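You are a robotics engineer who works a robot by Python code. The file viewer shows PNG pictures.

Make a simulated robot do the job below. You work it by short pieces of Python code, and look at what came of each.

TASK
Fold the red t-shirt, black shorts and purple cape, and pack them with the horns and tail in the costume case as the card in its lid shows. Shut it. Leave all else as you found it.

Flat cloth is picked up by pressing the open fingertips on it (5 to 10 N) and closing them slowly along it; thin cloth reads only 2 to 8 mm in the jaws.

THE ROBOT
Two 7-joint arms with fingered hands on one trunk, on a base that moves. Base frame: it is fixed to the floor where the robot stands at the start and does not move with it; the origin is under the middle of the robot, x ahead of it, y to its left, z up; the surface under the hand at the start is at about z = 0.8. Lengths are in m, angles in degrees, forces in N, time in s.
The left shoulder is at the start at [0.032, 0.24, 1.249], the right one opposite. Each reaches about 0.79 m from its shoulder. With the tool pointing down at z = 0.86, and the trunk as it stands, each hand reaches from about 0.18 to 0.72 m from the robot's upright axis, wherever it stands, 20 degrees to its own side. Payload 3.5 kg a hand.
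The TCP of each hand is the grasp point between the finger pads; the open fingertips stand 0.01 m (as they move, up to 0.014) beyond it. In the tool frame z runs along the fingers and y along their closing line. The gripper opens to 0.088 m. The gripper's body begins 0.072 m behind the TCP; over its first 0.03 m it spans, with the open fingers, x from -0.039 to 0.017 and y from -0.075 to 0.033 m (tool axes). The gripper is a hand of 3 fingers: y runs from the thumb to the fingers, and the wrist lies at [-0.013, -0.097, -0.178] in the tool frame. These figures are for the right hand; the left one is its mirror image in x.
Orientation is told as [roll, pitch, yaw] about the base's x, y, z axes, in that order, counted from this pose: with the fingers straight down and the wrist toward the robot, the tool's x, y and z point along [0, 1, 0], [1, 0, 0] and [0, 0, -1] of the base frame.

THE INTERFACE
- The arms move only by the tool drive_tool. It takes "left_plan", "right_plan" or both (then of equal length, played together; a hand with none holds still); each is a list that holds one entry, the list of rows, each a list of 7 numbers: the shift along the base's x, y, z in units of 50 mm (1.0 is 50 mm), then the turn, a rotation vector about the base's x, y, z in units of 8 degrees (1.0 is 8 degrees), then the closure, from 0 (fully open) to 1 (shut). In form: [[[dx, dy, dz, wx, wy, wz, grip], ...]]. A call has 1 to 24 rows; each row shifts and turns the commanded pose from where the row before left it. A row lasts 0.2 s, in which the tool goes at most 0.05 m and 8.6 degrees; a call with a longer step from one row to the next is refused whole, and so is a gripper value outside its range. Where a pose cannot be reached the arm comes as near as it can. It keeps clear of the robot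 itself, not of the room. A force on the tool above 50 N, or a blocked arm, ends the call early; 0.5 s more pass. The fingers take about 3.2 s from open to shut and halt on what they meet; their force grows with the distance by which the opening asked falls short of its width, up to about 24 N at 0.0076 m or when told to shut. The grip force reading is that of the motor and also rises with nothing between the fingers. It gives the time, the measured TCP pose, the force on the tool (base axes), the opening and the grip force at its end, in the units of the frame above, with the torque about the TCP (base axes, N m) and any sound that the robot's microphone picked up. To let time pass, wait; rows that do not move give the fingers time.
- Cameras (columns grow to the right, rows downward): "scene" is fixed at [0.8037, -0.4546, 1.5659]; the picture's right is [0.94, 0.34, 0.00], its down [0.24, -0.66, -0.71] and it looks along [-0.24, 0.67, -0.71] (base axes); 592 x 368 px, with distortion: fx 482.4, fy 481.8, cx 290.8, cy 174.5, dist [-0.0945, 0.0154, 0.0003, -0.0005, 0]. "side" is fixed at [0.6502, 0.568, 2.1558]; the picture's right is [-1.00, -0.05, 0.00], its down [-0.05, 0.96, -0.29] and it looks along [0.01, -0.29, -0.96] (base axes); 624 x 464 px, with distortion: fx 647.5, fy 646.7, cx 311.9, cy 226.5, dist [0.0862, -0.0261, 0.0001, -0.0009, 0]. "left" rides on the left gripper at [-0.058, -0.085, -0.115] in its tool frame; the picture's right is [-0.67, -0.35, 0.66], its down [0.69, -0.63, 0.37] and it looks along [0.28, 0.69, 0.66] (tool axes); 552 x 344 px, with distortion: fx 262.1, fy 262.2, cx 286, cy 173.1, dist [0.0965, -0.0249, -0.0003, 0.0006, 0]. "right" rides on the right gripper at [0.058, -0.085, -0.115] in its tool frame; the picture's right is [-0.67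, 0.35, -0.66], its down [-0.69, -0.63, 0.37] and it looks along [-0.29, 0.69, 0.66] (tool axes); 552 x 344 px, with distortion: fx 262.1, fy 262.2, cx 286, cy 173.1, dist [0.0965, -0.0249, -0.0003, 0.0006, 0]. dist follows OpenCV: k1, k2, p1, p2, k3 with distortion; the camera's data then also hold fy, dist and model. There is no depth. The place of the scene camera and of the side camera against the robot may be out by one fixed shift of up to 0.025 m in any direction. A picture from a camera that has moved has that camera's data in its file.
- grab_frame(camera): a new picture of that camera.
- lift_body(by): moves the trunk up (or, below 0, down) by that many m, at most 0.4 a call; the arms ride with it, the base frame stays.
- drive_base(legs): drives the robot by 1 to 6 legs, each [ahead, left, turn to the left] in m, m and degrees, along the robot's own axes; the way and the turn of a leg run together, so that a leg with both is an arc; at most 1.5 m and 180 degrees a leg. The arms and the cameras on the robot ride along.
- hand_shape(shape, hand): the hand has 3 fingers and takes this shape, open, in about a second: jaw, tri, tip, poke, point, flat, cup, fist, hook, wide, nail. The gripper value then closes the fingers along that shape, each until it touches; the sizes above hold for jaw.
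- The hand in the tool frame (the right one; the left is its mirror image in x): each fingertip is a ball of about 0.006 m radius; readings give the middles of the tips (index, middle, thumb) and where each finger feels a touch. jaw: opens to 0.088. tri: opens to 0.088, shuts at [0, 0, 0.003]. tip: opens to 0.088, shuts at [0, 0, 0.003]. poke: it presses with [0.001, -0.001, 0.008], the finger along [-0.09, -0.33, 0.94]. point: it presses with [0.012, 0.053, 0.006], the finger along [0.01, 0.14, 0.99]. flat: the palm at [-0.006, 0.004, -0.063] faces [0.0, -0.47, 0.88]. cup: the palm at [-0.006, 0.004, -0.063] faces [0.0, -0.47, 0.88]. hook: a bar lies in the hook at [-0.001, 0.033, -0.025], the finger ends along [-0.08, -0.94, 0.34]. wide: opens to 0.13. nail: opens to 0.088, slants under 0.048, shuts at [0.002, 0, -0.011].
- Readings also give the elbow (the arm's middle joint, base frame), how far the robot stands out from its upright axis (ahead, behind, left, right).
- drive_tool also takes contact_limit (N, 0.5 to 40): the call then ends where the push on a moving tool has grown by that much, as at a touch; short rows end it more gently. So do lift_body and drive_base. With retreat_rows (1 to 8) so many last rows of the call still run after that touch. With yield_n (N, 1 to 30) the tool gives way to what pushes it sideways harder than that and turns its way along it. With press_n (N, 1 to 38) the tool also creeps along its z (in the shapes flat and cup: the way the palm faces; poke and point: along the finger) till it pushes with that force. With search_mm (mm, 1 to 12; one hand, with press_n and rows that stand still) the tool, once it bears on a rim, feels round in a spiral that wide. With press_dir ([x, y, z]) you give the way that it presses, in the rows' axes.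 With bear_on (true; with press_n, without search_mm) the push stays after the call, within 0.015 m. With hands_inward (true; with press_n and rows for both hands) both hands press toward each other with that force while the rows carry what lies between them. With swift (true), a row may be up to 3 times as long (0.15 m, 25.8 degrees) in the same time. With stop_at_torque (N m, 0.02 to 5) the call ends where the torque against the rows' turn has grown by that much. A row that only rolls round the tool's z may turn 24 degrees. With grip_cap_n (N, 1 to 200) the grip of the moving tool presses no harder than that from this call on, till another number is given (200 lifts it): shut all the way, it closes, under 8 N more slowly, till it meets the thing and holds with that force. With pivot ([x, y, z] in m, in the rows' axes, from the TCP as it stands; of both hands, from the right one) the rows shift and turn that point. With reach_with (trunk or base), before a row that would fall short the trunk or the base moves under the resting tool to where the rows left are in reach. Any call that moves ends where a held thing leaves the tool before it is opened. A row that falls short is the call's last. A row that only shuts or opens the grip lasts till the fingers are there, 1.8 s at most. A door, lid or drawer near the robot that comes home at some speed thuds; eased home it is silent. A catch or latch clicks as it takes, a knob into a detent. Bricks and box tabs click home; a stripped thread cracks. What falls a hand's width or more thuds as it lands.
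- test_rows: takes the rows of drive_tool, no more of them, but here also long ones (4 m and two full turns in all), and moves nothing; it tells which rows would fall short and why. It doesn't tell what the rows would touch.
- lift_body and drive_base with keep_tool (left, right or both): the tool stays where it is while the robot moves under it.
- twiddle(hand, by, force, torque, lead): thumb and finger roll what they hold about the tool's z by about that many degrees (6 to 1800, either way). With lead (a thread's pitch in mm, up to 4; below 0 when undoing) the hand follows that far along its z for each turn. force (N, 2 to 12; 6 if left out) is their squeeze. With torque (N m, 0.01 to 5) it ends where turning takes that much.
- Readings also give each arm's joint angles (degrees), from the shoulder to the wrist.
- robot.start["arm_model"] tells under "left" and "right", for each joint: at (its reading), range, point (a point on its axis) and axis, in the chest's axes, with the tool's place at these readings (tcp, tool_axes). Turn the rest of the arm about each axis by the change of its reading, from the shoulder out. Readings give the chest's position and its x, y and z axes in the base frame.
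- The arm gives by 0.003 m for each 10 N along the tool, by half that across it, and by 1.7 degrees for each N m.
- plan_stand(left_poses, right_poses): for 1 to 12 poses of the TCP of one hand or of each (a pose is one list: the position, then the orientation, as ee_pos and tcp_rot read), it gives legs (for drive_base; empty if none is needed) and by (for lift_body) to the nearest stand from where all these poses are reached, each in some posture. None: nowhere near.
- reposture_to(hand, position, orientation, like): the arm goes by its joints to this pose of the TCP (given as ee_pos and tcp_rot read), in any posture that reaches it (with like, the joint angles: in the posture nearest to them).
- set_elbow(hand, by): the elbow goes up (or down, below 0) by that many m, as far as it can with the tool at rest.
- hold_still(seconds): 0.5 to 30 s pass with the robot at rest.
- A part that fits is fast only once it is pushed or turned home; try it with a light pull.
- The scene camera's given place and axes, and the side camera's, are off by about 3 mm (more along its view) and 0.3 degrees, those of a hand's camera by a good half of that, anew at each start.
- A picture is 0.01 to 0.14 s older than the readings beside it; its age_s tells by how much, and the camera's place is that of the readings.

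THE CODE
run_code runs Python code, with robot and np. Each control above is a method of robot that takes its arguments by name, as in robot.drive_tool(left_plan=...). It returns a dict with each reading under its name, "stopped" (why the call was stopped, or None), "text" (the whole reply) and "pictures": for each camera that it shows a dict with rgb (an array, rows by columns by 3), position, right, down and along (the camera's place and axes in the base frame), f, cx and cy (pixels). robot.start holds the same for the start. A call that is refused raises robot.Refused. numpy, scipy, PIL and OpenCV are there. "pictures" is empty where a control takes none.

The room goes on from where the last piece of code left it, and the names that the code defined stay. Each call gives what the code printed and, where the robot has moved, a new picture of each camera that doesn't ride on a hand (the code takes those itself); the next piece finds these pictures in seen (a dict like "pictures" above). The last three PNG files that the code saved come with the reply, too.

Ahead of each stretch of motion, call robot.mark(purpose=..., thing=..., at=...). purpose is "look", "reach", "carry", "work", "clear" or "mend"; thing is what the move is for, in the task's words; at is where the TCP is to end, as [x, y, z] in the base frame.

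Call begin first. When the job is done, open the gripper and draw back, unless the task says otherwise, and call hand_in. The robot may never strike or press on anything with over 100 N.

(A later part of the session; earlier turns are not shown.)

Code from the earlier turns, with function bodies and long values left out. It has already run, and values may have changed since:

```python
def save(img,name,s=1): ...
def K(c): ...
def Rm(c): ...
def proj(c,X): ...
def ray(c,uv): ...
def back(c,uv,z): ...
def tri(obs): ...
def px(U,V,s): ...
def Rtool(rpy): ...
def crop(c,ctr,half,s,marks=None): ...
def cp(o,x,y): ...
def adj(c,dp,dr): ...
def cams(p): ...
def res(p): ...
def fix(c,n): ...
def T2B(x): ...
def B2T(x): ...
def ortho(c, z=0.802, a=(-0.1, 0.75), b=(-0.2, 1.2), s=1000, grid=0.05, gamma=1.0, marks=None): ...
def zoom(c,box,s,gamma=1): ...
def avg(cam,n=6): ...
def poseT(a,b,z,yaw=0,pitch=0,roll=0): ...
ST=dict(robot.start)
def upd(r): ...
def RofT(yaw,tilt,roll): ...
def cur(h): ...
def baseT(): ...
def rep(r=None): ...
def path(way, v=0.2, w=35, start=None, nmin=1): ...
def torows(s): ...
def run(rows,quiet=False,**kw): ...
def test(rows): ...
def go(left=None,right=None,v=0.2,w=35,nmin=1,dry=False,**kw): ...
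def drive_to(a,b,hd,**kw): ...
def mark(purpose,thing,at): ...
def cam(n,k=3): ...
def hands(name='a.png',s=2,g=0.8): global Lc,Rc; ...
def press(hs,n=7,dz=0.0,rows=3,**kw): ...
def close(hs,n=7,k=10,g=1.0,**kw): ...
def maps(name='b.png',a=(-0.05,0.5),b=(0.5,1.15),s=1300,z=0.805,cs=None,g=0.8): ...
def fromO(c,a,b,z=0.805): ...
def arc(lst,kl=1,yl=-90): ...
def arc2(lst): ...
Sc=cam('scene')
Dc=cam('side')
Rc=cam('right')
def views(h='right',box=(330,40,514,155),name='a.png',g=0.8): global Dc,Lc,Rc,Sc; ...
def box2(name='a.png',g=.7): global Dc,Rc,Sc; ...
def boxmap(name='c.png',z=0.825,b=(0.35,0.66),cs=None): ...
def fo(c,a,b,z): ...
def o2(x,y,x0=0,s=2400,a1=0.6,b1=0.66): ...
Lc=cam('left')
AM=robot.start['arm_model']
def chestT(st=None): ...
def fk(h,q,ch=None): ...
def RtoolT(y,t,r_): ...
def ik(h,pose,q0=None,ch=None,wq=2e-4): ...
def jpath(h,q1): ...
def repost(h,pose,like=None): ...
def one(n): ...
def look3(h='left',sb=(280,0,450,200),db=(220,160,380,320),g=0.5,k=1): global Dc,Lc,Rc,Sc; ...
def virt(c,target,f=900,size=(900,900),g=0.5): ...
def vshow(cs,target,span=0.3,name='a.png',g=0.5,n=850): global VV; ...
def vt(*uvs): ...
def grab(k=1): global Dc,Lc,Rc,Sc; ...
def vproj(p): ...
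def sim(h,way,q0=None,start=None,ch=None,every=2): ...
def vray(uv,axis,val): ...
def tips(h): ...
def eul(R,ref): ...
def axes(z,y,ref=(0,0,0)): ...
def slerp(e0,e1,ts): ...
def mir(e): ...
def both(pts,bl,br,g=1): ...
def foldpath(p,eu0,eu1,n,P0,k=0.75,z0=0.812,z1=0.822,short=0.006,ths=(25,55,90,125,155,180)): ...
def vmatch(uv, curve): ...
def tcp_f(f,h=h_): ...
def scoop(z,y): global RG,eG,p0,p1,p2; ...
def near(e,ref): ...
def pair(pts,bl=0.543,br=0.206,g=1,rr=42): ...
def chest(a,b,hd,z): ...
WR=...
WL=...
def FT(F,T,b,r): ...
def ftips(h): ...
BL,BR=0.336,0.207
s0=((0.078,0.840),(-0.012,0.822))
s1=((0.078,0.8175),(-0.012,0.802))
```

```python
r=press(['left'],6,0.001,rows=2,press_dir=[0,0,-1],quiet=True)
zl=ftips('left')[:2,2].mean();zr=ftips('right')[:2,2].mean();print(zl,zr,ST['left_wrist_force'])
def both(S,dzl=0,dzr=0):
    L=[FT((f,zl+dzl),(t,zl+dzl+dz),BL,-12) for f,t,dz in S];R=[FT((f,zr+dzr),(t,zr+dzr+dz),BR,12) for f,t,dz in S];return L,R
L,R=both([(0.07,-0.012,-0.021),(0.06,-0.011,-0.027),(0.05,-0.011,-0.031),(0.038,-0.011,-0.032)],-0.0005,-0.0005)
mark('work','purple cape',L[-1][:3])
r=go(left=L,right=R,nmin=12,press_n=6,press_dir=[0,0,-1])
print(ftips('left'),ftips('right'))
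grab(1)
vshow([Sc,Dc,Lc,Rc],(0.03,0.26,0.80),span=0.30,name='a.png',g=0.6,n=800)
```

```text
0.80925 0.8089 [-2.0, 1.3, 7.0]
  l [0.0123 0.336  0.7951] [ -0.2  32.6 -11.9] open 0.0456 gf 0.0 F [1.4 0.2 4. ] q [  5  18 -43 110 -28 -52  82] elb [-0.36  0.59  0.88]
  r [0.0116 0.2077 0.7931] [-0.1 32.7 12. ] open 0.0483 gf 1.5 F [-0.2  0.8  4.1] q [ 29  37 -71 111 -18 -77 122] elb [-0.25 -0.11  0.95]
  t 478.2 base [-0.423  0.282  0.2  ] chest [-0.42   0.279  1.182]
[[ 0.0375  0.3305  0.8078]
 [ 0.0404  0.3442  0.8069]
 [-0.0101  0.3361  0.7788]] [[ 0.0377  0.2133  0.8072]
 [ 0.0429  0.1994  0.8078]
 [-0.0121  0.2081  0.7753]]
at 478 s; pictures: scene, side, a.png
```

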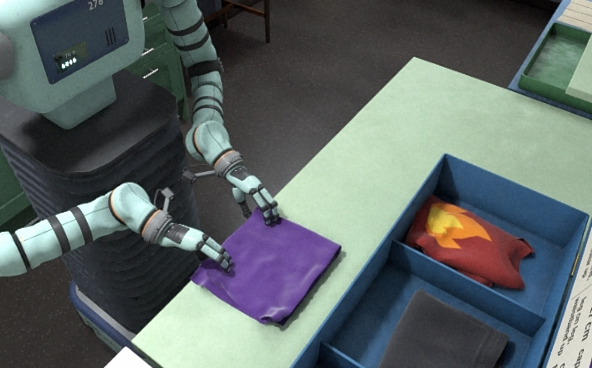

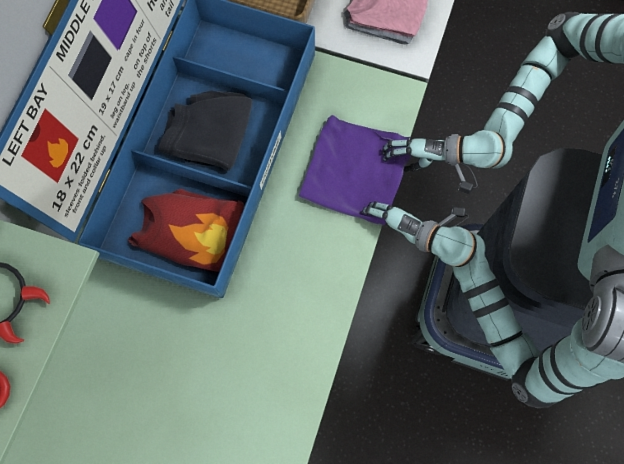

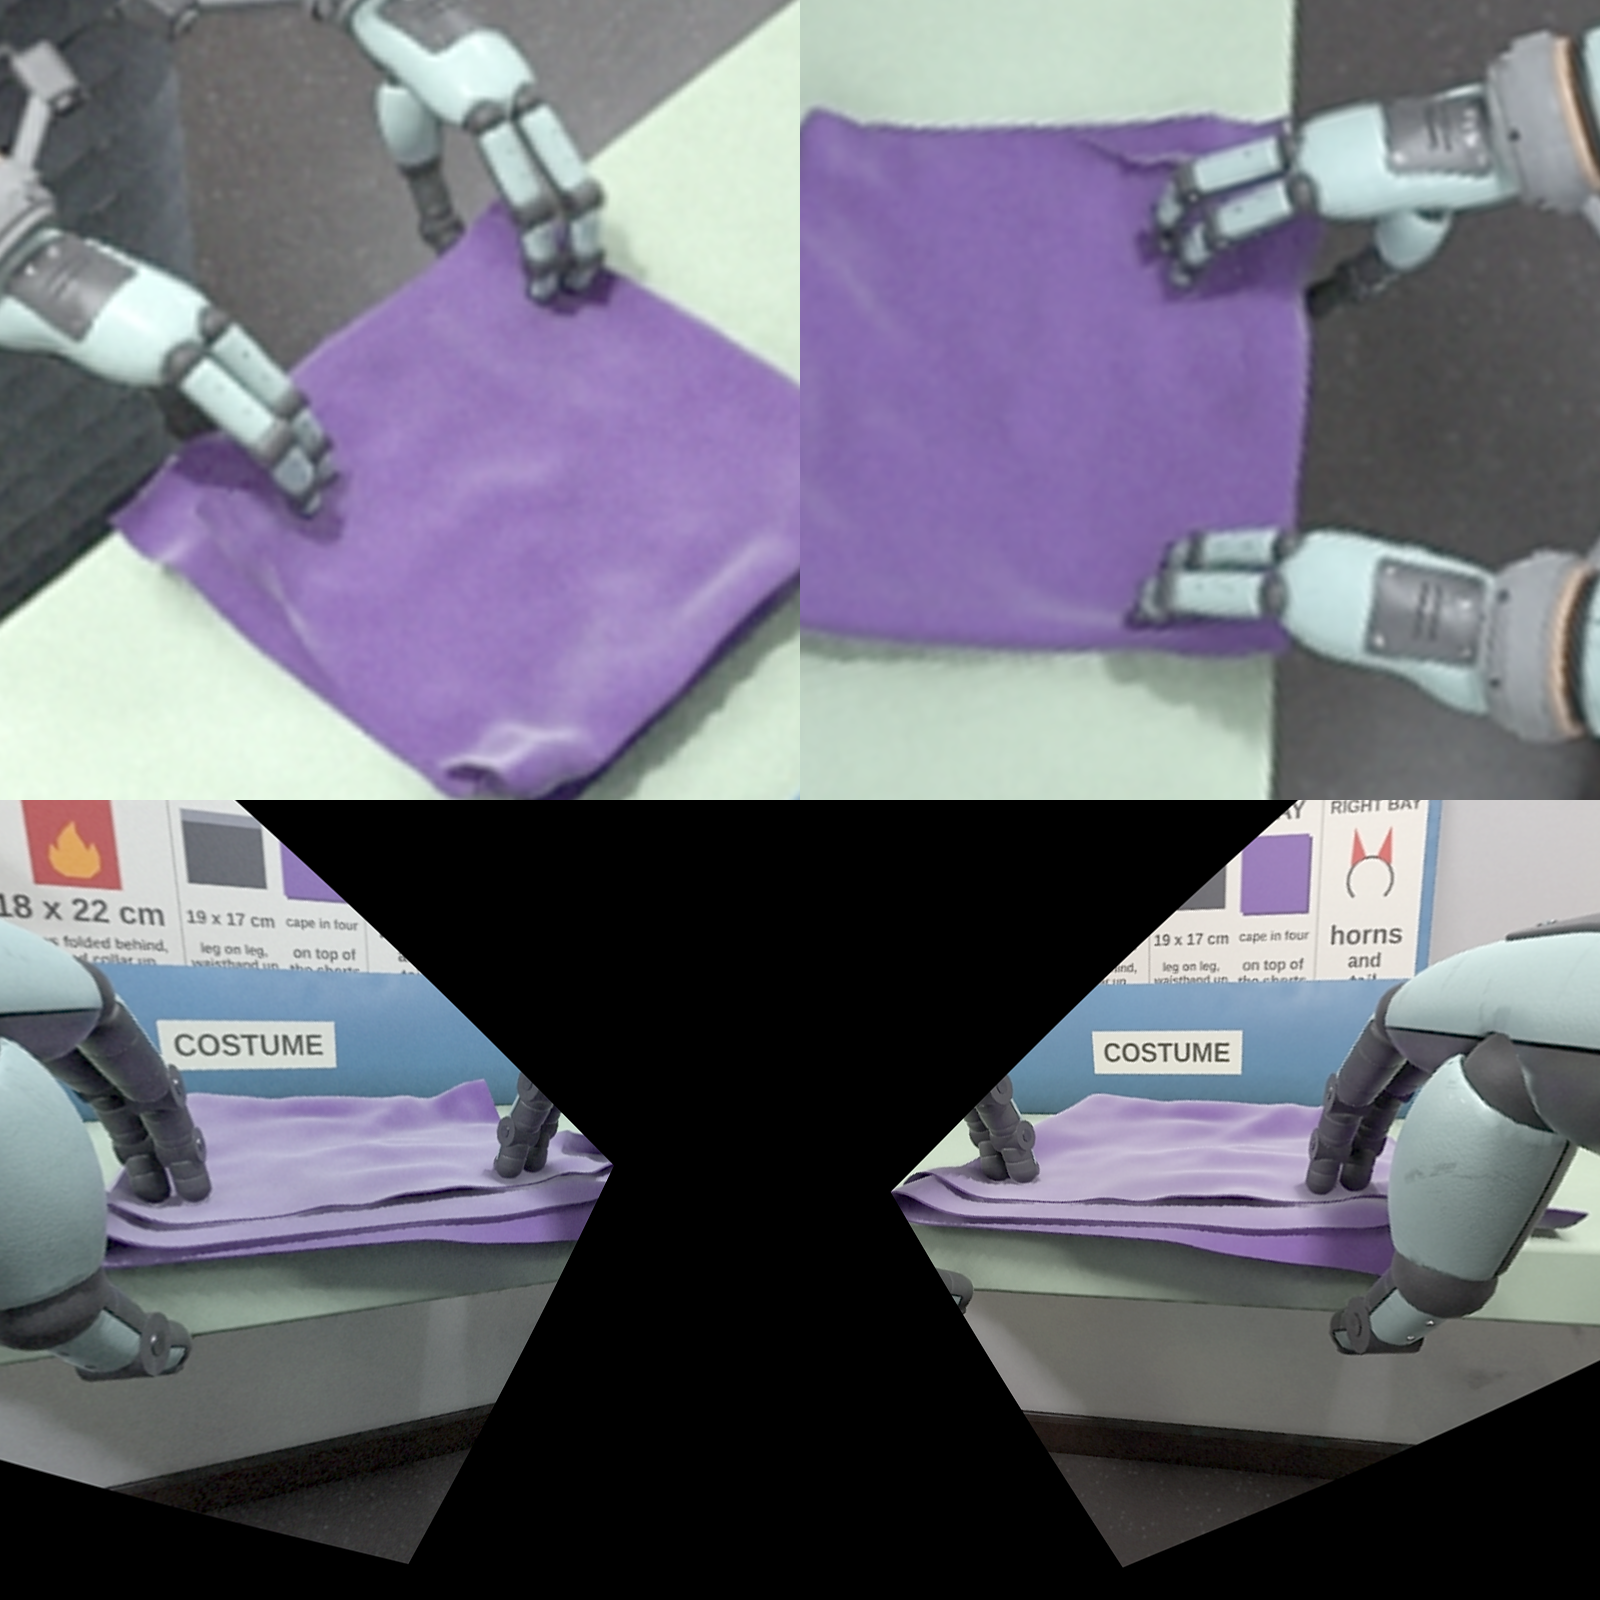

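```python
zl=0.8070;zr=0.8072
L,R=both([(0.031,-0.0095,-0.023),(0.021,-0.0095,-0.019),(0.012,-0.0095,-0.016),(0.006,-0.009,-0.013)],-0.0003,-0.0003)
r=go(left=L,right=R,nmin=12,press_n=6,press_dir=[0,0,-1])
print(ftips('left'),ftips('right'))
grab(1)
vshow([Sc,Dc,Lc,Rc],(0.0,0.27,0.80),span=0.26,name='a.png',g=0.6,n=800)
```

```text
right_touch [None, None, [-0.0007, 0.0021, 0.0043]]
  l [-0.0047  0.336   0.8027] [  0.1  41.2 -12.3] open 0.0105 gf 10.0 F [-0.  -0.6  5.7] q [  0  17 -43 109 -49 -44  92] elb [-0.39  0.59  0.88]
  r [-0.0039  0.2069  0.7999] [-0.3 41.3 12.2] open 0.0181 gf 16.7 F [-0.5  2.6 10.5] q [ 25  36 -72 110 -32 -78 127] elb [-0.27 -0.11  0.94]
  t 481.1 base [-0.423  0.282  0.2  ] chest [-0.422  0.279  1.182]
[[ 0.0029  0.3299  0.8078]
 [ 0.0089  0.3439  0.8087]
 [-0.0076  0.3345  0.7996]] [[ 0.007   0.2125  0.8082]
 [ 0.0099  0.1982  0.8084]
 [-0.005   0.2093  0.8022]]
at 482 s; pictures: scene, side, a.png
```

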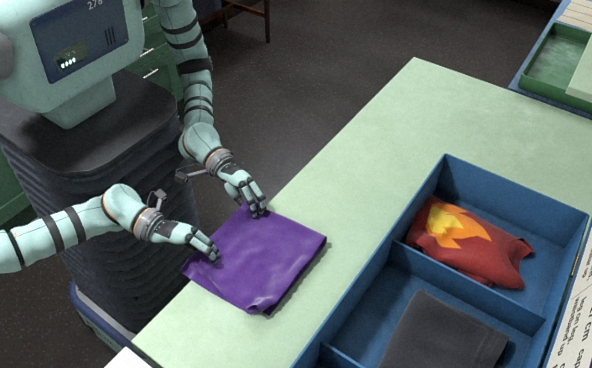

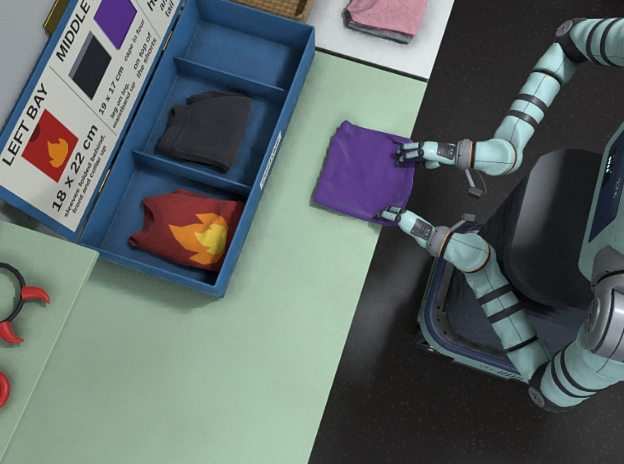

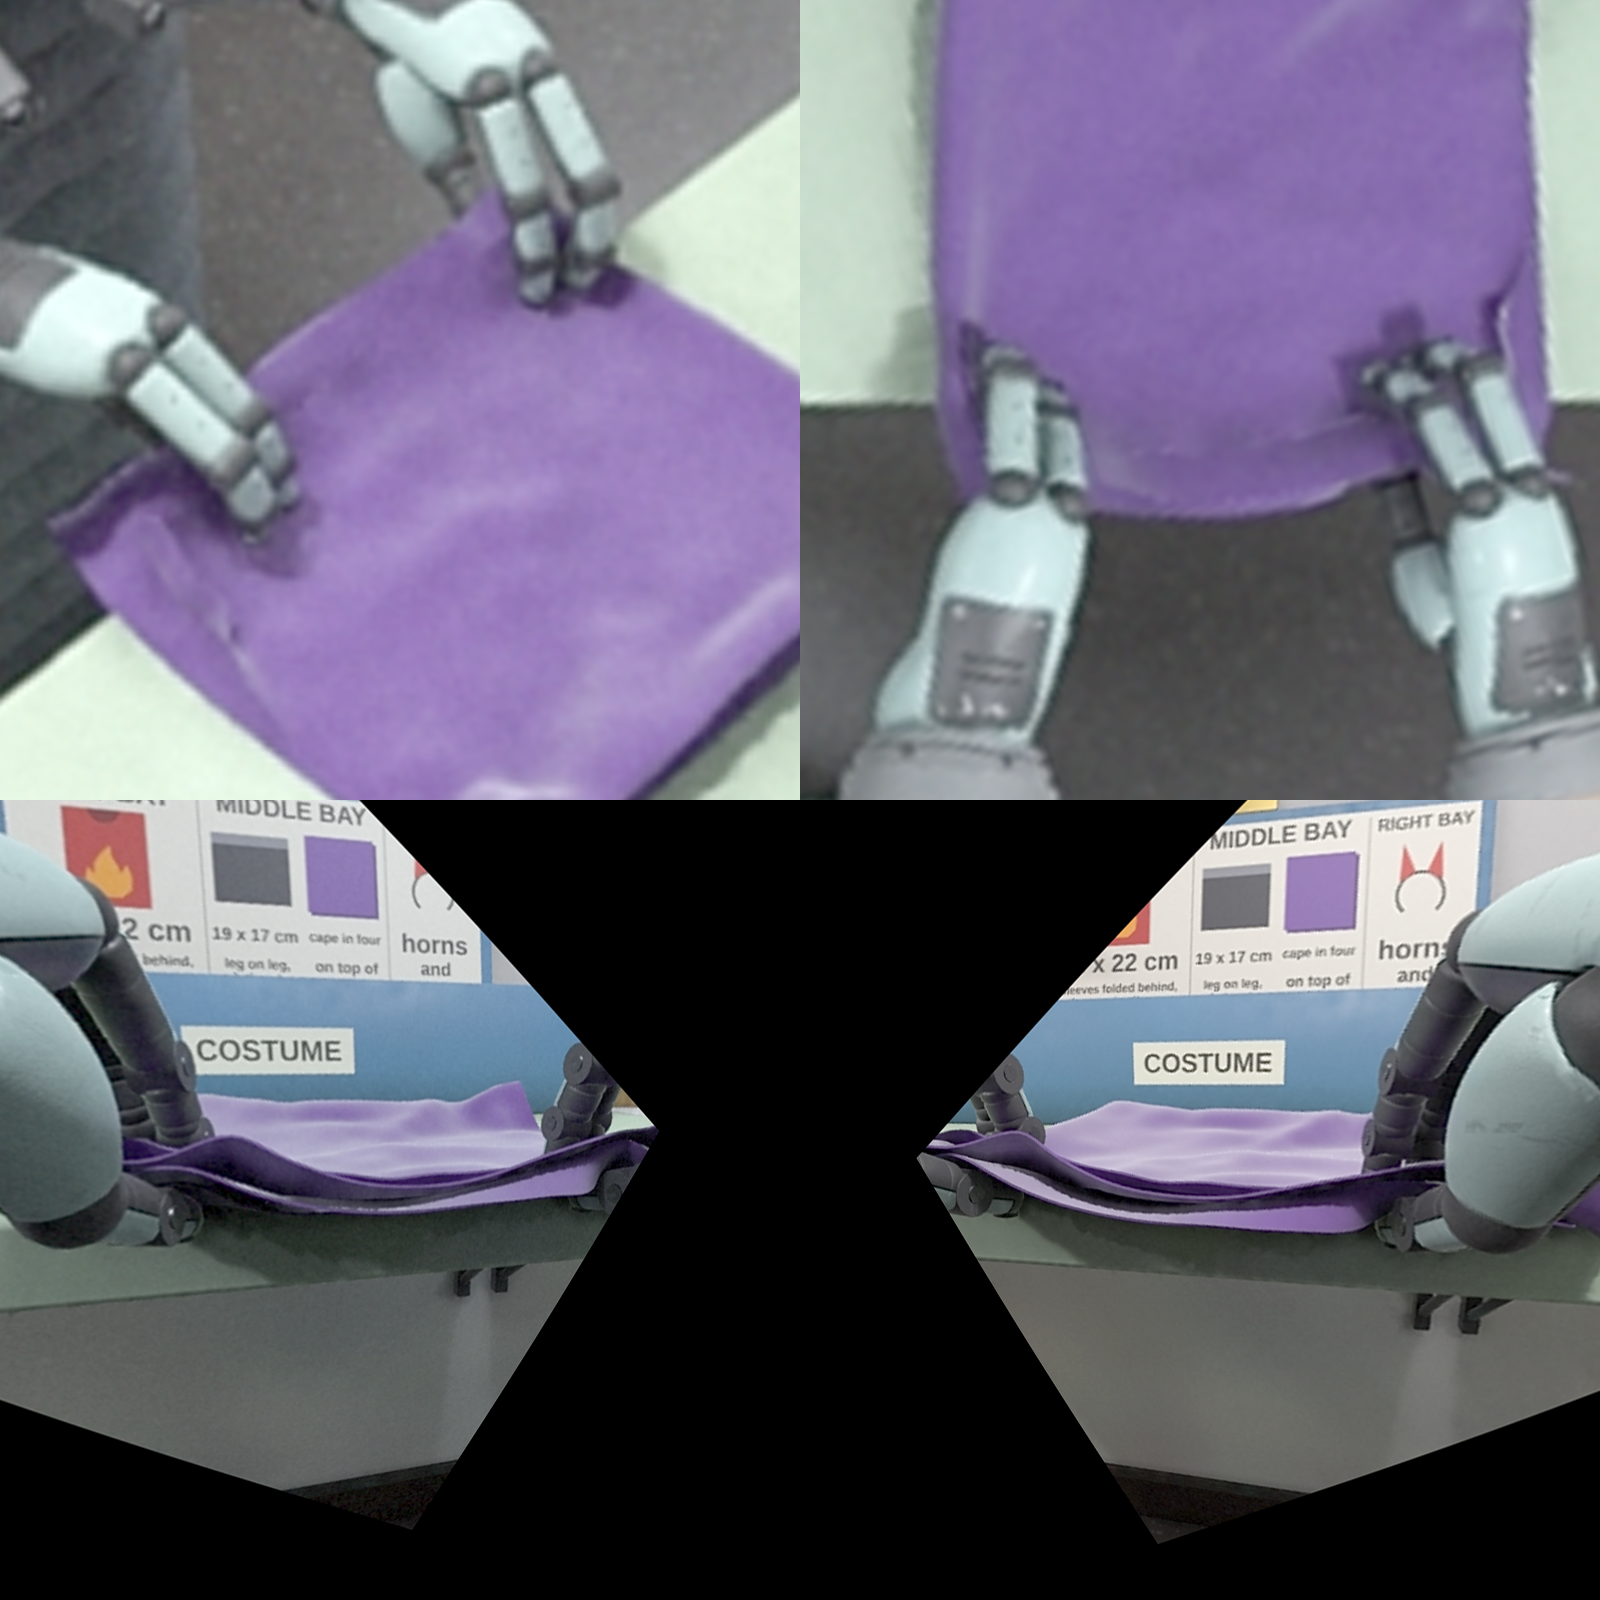

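```python
mark('carry','purple cape',(0.345,0.356,0.85))
r=go(left=[(-0.008,BL,0.806,0,41,-12,1),(-0.010,BL,0.809,0,41,-12,1)],right=[(-0.008,BR,0.805,0,41,12,1),(-0.010,BR,0.809,0,41,12,1)],nmin=6)
r=go(left=[(0.0,BL,0.87,0,35,-12,1)],right=[(0.0,BR,0.87,0,35,12,1)],v=0.07)
grab(1)
vshow([Sc,Dc,Lc,Rc],(0.02,0.27,0.85),span=0.30,name='a.png',g=0.6,n=800)
```

```text
l [-0.0086  0.3358  0.8068] [  0.   41.1 -12.1] open 0.0054 gf 10.9 F [-1.   0.   0.3] q [ -1  17 -44 111 -48 -45  91] elb [-0.4   0.59  0.88]
  r [-0.009   0.2071  0.8066] [ 0.4 40.8 11.9] open 0.0078 gf 10.8 F [-1.   1.9  2.1] q [ 24  37 -72 113 -31 -78 125] elb [-0.27 -0.11  0.94]
  t 483.7 base [-0.423  0.282  0.2  ] chest [-0.42   0.279  1.182]
  l [-0.0005  0.3358  0.8703] [  0.1  34.8 -12. ] open 0.0054 gf 10.8 F [-0.4 -1.2  0.6] q [  4  17 -41 124 -19 -62  73] elb [-0.37  0.59  0.88]
  r [0.     0.2067 0.8695] [ 0.1 35.  11.9] open 0.0073 gf 10.8 F [-0.8  1.7 -0.4] q [ 27  39 -65 126 -10 -85 113] elb [-0.25 -0.12  0.95]
  t 485.4 base [-0.423  0.282  0.2  ] chest [-0.42   0.278  1.181]
at 486 s; pictures: scene, side, a.png
```

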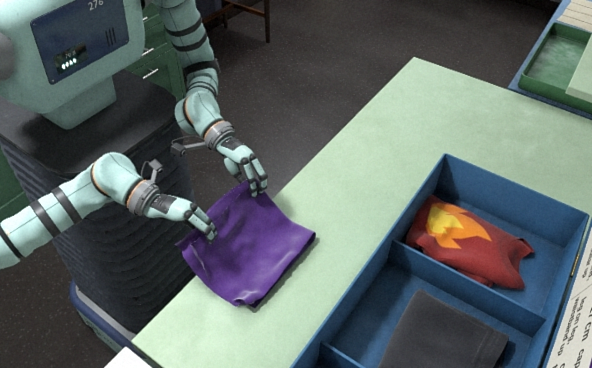

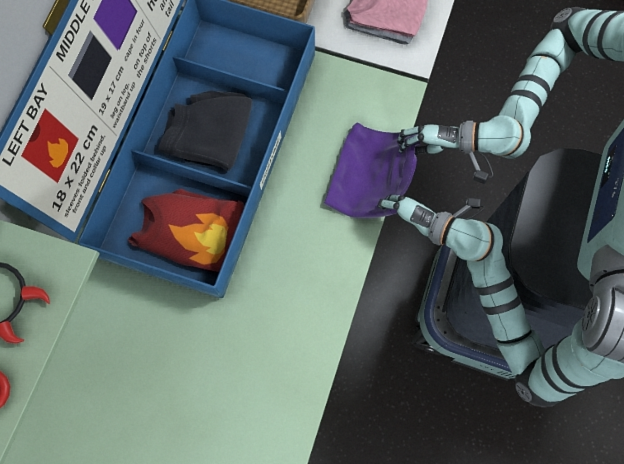

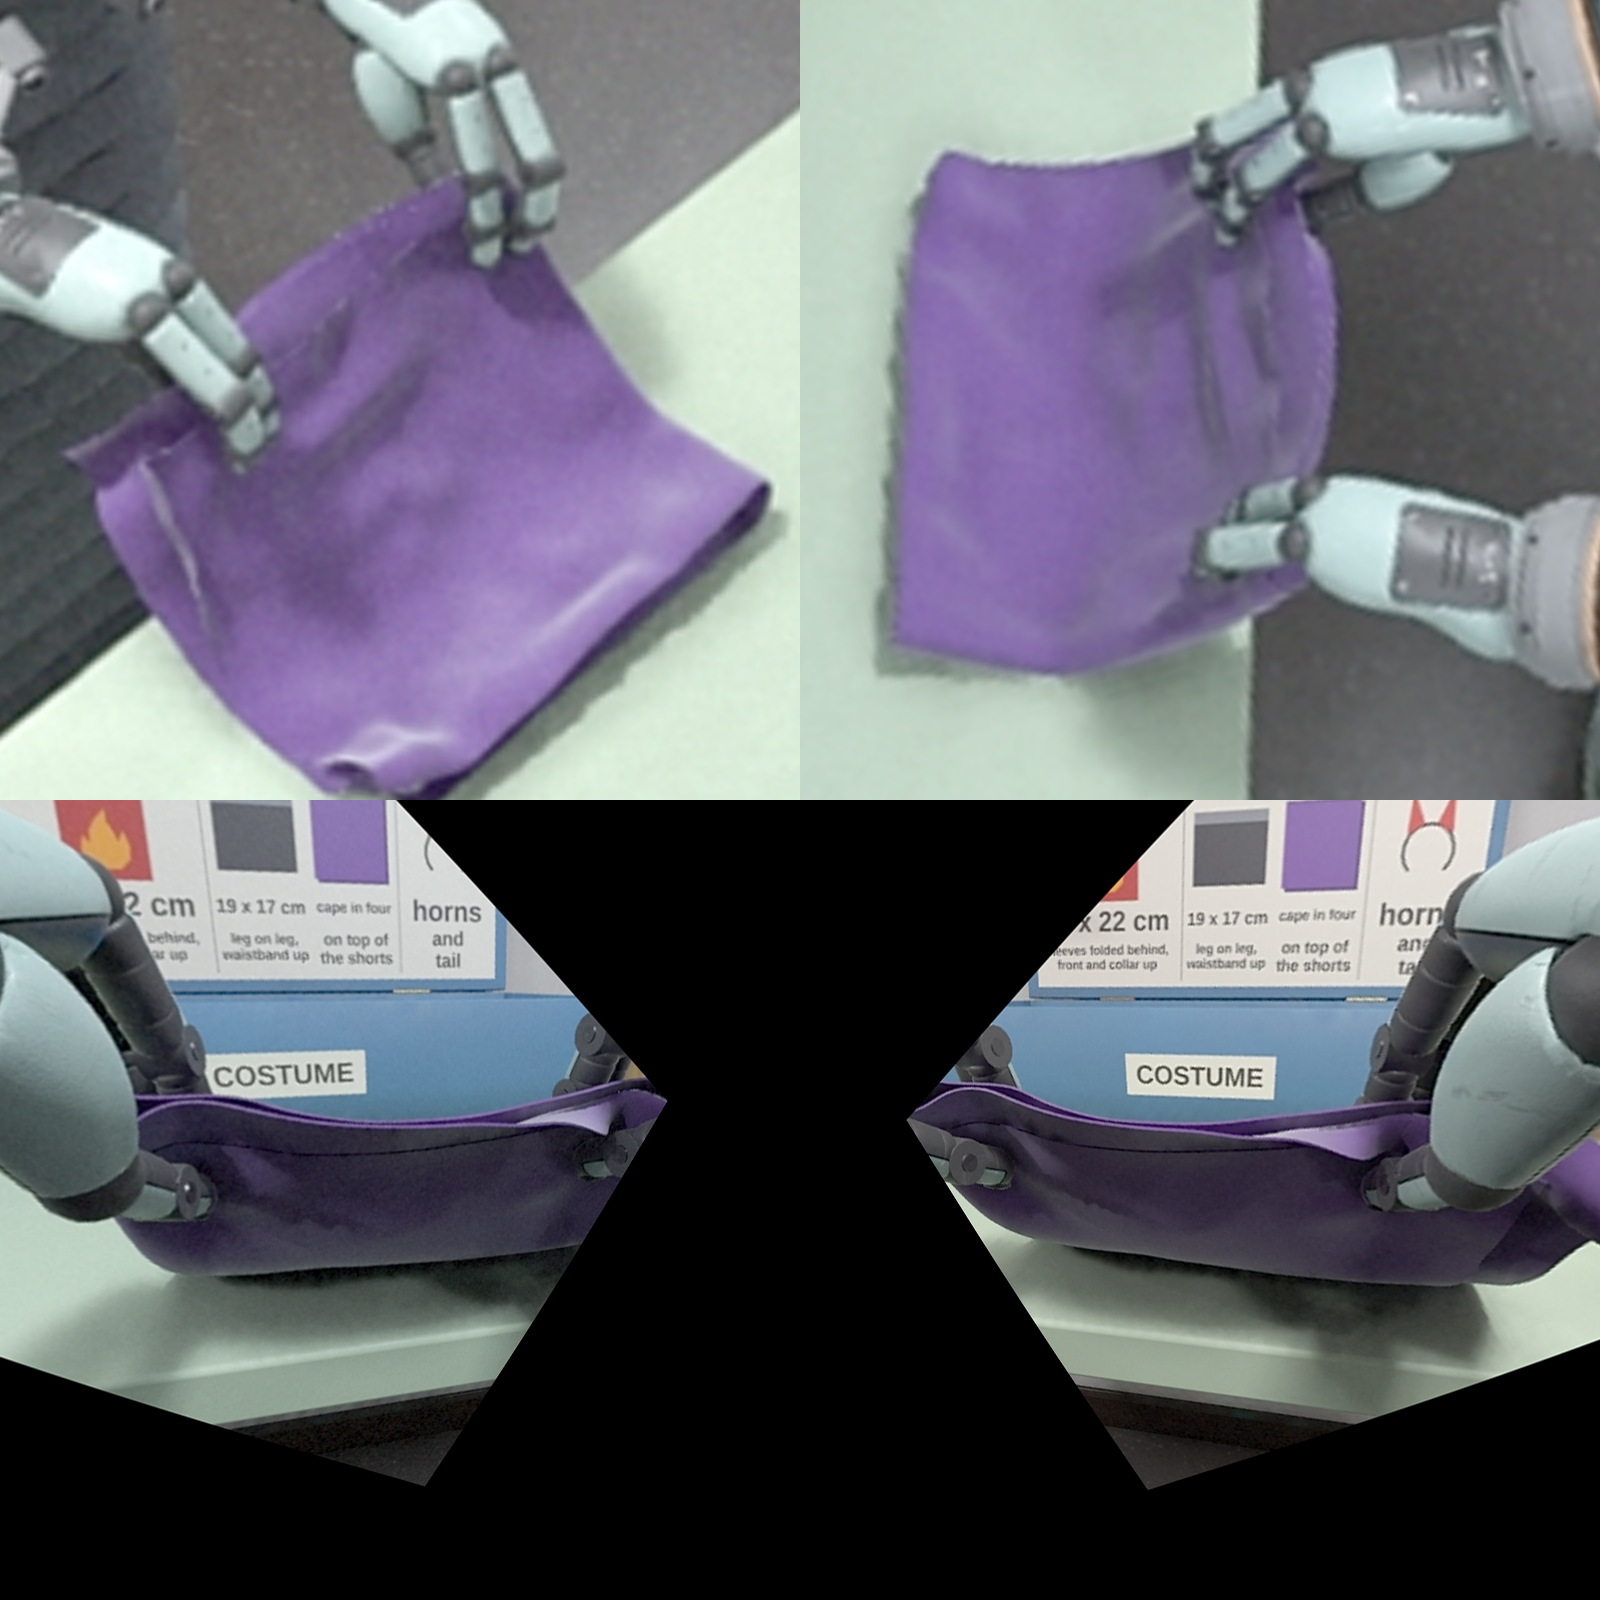

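```python
def two(pts,bl,br,g=1,ro=12):
    return [(p[0],bl,p[1],0,p[2],-ro,p[3] if len(p)>3 else g) for p in pts],[(p[0],br,p[1],0,p[2],ro,p[3] if len(p)>3 else g) for p in pts]
L,R=two([(0.04,0.93,27),(0.10,0.99,18),(0.15,1.05,12),(0.16,1.095,10)],BL+0.001,BR)
if go(left=L,right=R,dry=True):
    r=go(left=L,right=R,v=0.12)
    grab(1)
    vshow([Sc,Dc,Lc,Rc],(0.16,0.27,1.01),span=0.36,name='a.png',g=0.6,n=800)
```

```text
TEST n=9 k=1 ['every row is in reach']
  l [0.1605 0.3369 1.0944] [ -0.1  10.1 -11.7] open 0.0038 gf 11.0 F [ 1.  -1.3  0.8] q [  61   12  -13  101   59 -125   82] elb [-0.1   0.52  1.03]
  r [0.1608 0.2072 1.095 ] [ 0.   9.8 12. ] open 0.0073 gf 10.5 F [-0.9  2.9 -1.3] q [  69   36  -34  102   72 -108   94] elb [-0.09 -0.06  1.11]
  t 488.6 base [-0.423  0.282  0.2  ] chest [-0.417  0.279  1.181]
at 489 s; pictures: scene, side, a.png
```

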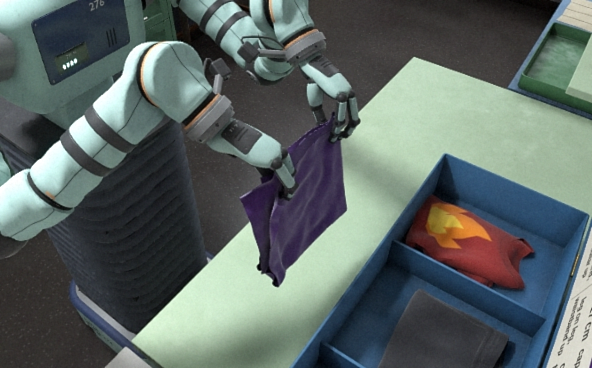

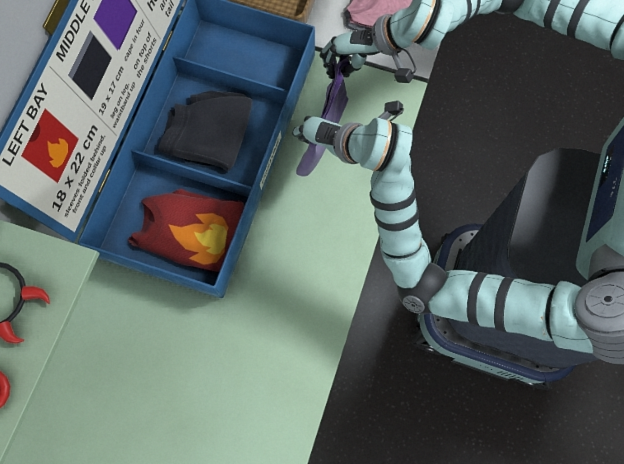

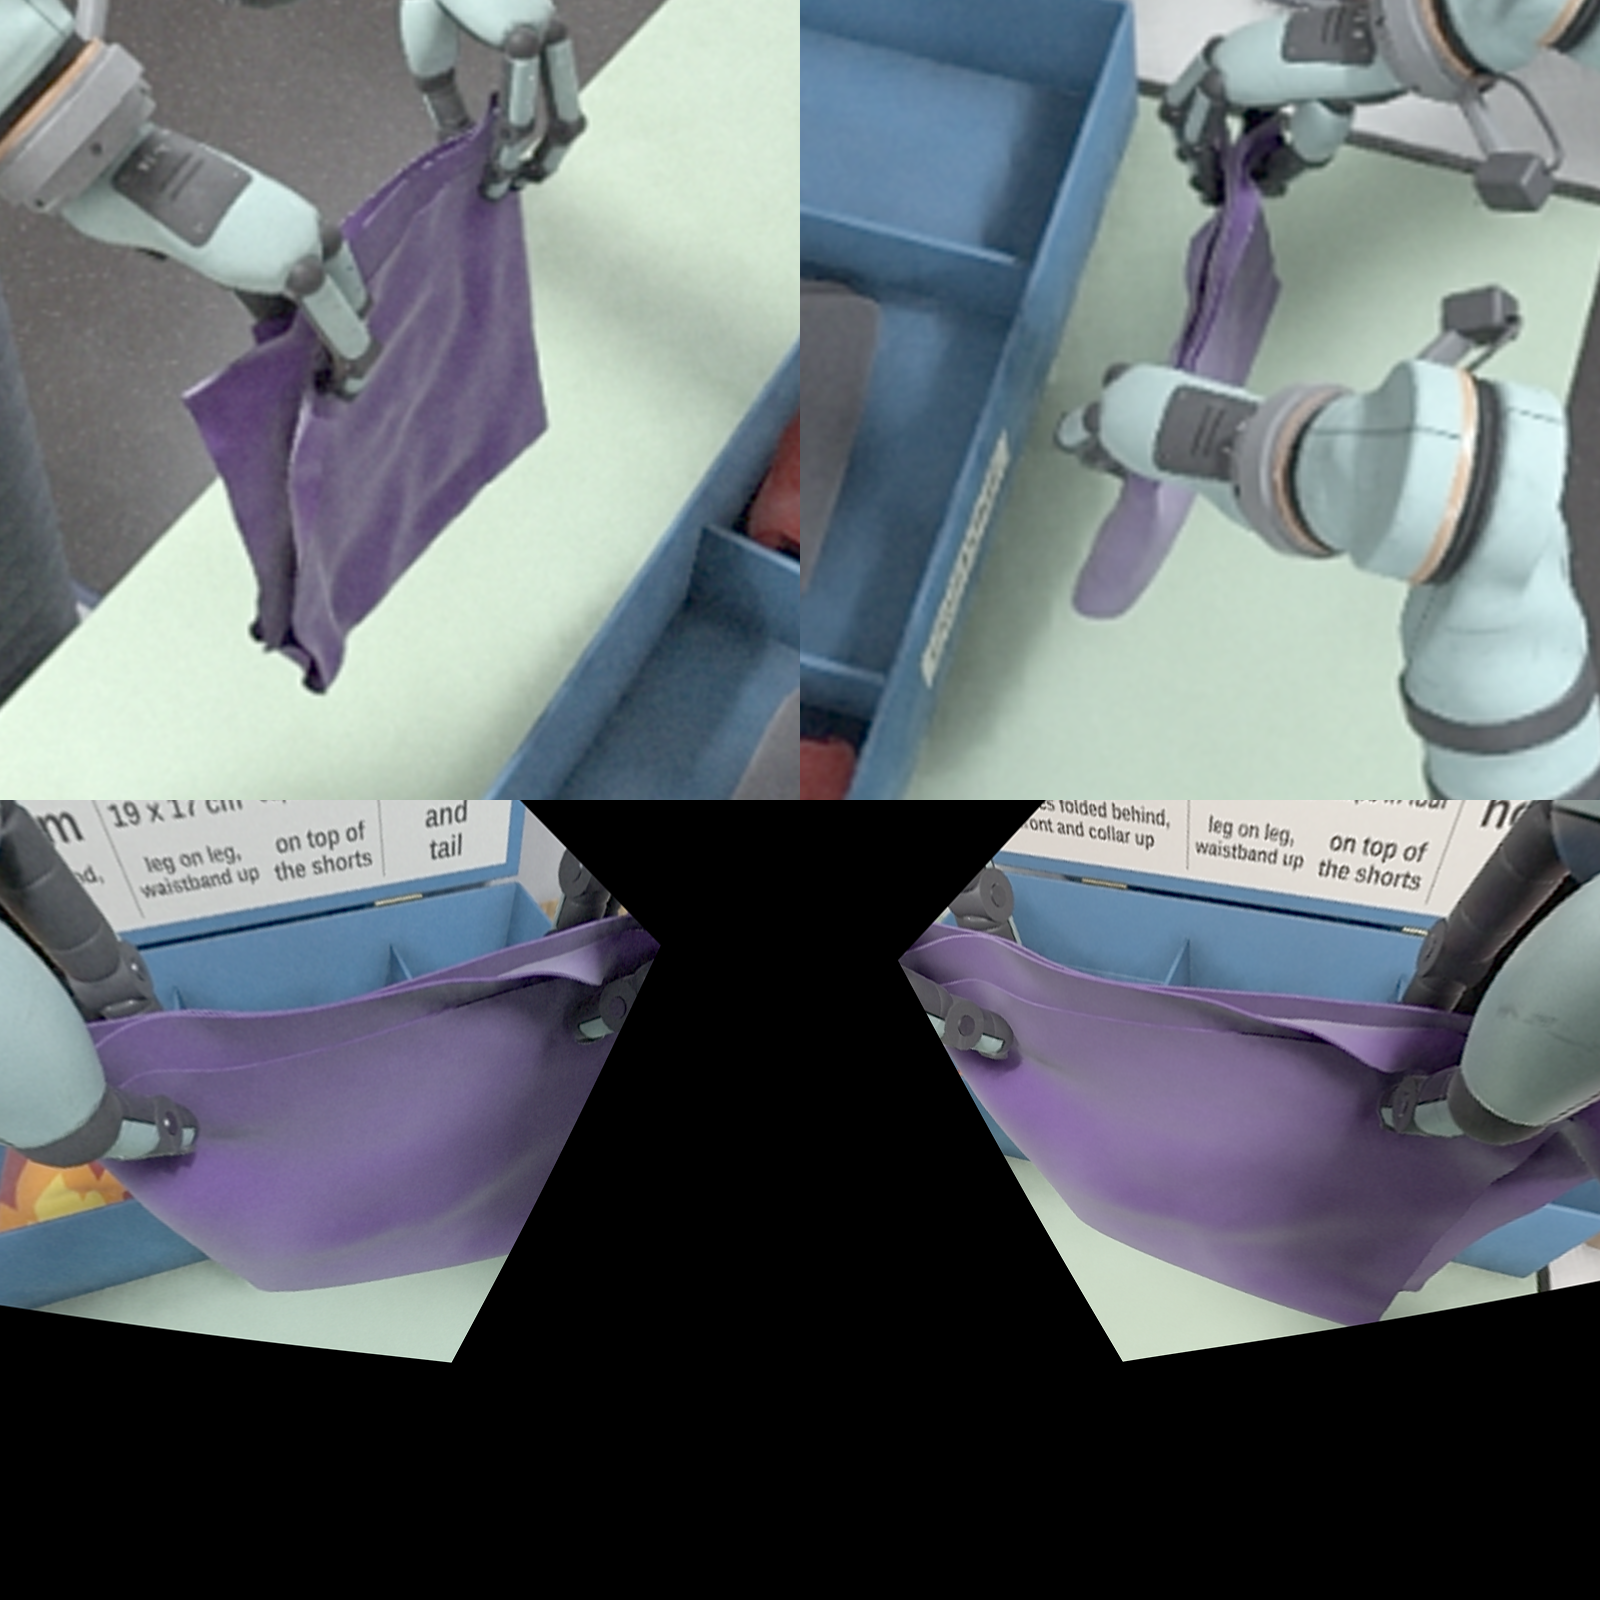

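```python
for uv in ((547,430),(320,692),(255,632),(185,397)):
    print(vray(uv,0,0.162))
vt((547,430),(1090,612))
vt((320,692),(1195,240))
```

```text
[0.162  0.4212 0.8456]
[0.162  0.1957 0.8671]
[0.162  0.154  0.9706]
[0.162  0.1324 1.14  ]
[0.1919 0.3531 0.9302] [[np.float64(-4.5), np.float64(-0.6)], [np.float64(-4.9), np.float64(0.7)]]
[0.1937 0.1571 0.9463] [[np.float64(2.0), np.float64(0.3)], [np.float64(1.7), np.float64(-0.4)]]
at 489 s; pictures: none, as the robot has not moved
```

```python
r=drive_to(-0.275,0.295,0)
BL,BR=0.357,0.2275
L,R=two([(0.36,1.09,10),(0.44,1.06,12),(0.487,1.02,14)],BL,BR)
if go(left=L,right=R,dry=True):
    r=go(left=L,right=R,v=0.12)
    grab(1)
    vshow([Sc,Dc,Lc,Rc],(0.50,0.28,0.90),span=0.40,name='a.png',g=0.6,n=800)
```

```text
l [0.3086 0.3471 1.0937] [ -0.2   9.9 -11.9] open 0.0038 gf 10.7 F [ 0.6 -1.7 -0.3] q [  61   12  -13  101   59 -125   82] elb [0.05 0.53 1.03]
  r [0.3082 0.2172 1.0949] [-0.2  9.8 12. ] open 0.0073 gf 10.6 F [-1.4  2.2 -0.9] q [  69   36  -34  102   72 -108   94] elb [ 0.06 -0.05  1.1 ]
  t 491.5 base [-0.274  0.293 -0.3  ] chest [-0.269  0.291  1.181]
TEST n=7 k=1 ['every row is in reach']
  l [0.4858 0.3577 1.0203] [  0.   13.9 -12. ] open 0.0 gf 10.9 F [ 1.1 -1.9  0.7] q [ 78  13 -20  40  41 -63  46] elb [0.08 0.51 1.12]
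  r [0.4861 0.2272 1.02  ] [ 0.1 13.9 11.9] open 0.0046 gf 10.6 F [-0.8  2.7 -0.7] q [ 82  18 -38  38  53 -57  51] elb [0.08 0.06 1.14]
  t 494.8 base [-0.274  0.293 -0.3  ] chest [-0.269  0.291  1.181]
at 496 s; pictures: scene, side, a.png
```

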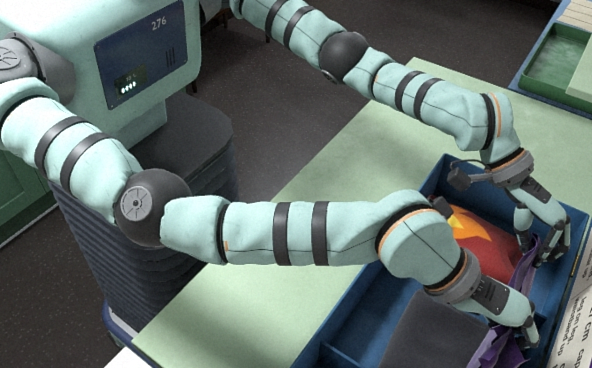

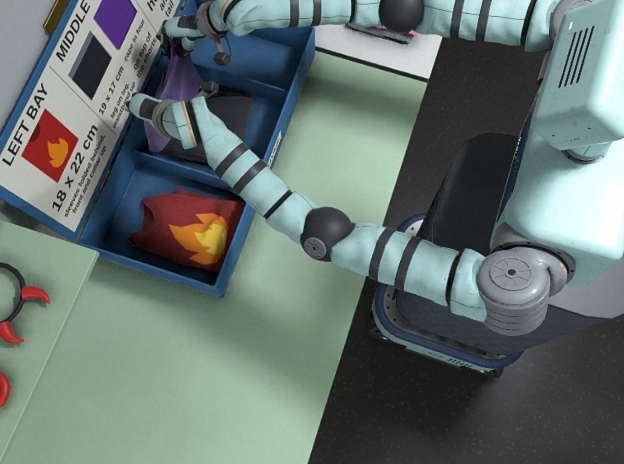

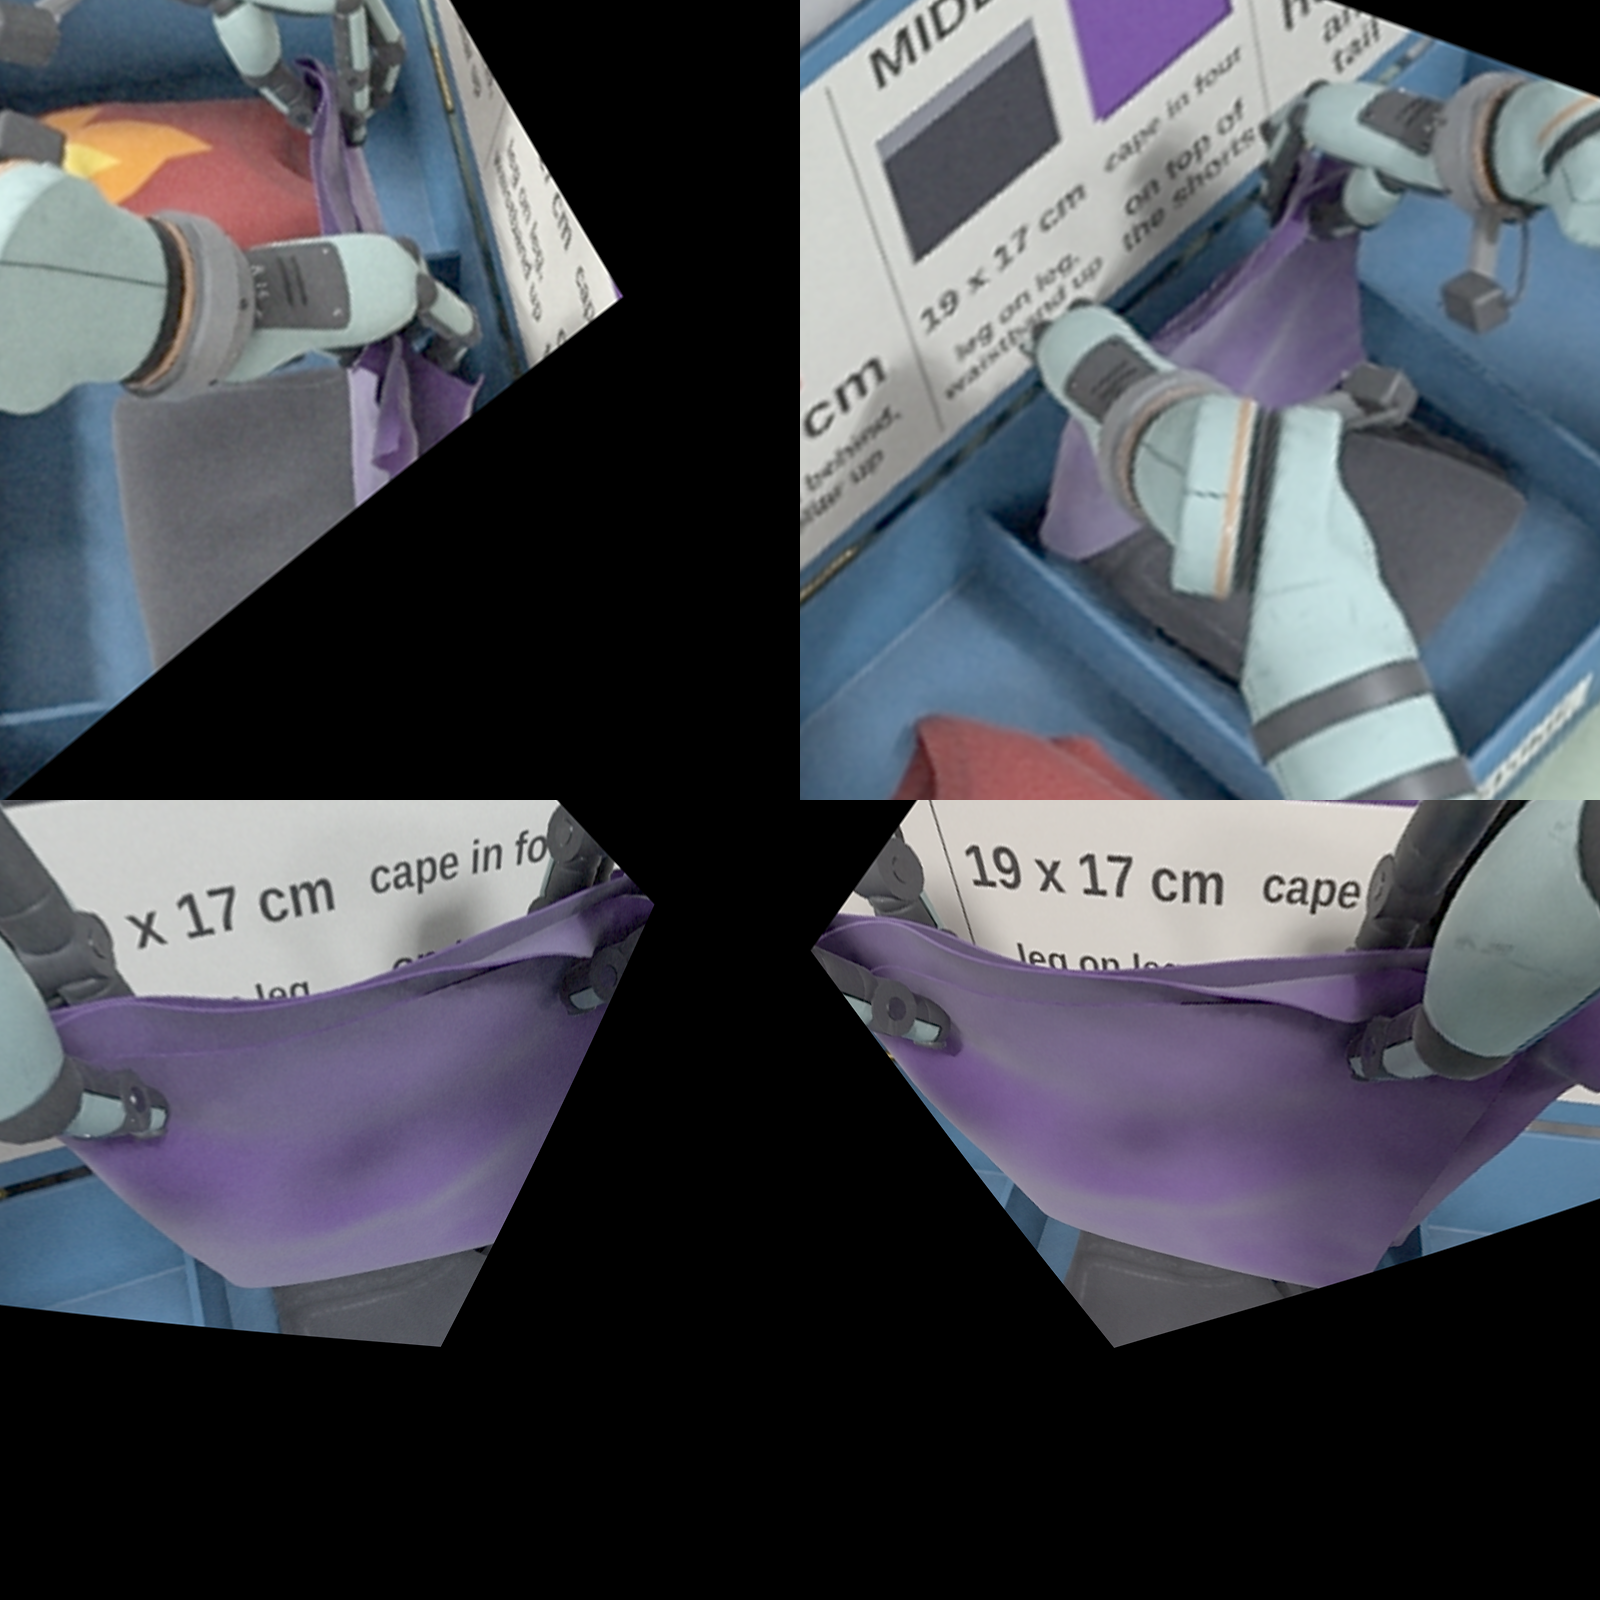

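```python
vt((1065,555),(240,1286),(1050,1213))
vt((1364,365),(1385,1262))
print(ftips('left'),ftips('right'))
```

```text
[0.506  0.3721 0.8513] [[np.float64(0.6), np.float64(1.0)], [np.float64(0.0), np.float64(-0.8)], [np.float64(0.0), np.float64(-0.2)]]
[0.461  0.2037 0.9129] [[np.float64(-2.6), np.float64(-27.1)], [np.float64(-22.3), np.float64(23.2)]]
[[0.4918 0.3491 1.0193]
 [0.4947 0.3665 1.019 ]
 [0.4819 0.3565 1.017 ]] [[0.4955 0.234  1.0201]
 [0.5    0.2195 1.0194]
 [0.484  0.2276 1.0189]]
at 496 s; pictures: none, as the robot has not moved
```

```python
L,R=two([(0.499,1.008,21),(0.485,0.992,22),(0.452,0.962,22),(0.424,0.930,21)],BL,BR)
if go(left=L,right=R,dry=True):
    r=go(left=L,right=R,v=0.07)
    grab(1)
    vshow([Sc,Dc,Lc,Rc],(0.46,0.28,0.86),span=0.36,name='a.png',g=0.6,n=800)
```

```text
TEST n=5 k=1 ['every row is in reach']
  l [0.4247 0.3568 0.9297] [  0.1  21.1 -12. ] open 0.0 gf 11.0 F [-1.2 -1.2  1.7] q [ 54  15 -25  69  25 -60  58] elb [0.03 0.55 1.  ]
  r [0.4242 0.2281 0.9299] [-0.1 21.4 12. ] open 0.0046 gf 11.1 F [-0.8  0.9  0.3] q [ 60  23 -42  69  30 -57  72] elb [0.04 0.   1.04]
  t 499.0 base [-0.274  0.293 -0.3  ] chest [-0.269  0.291  1.181]
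at 499 s; pictures: scene, side, a.png
```

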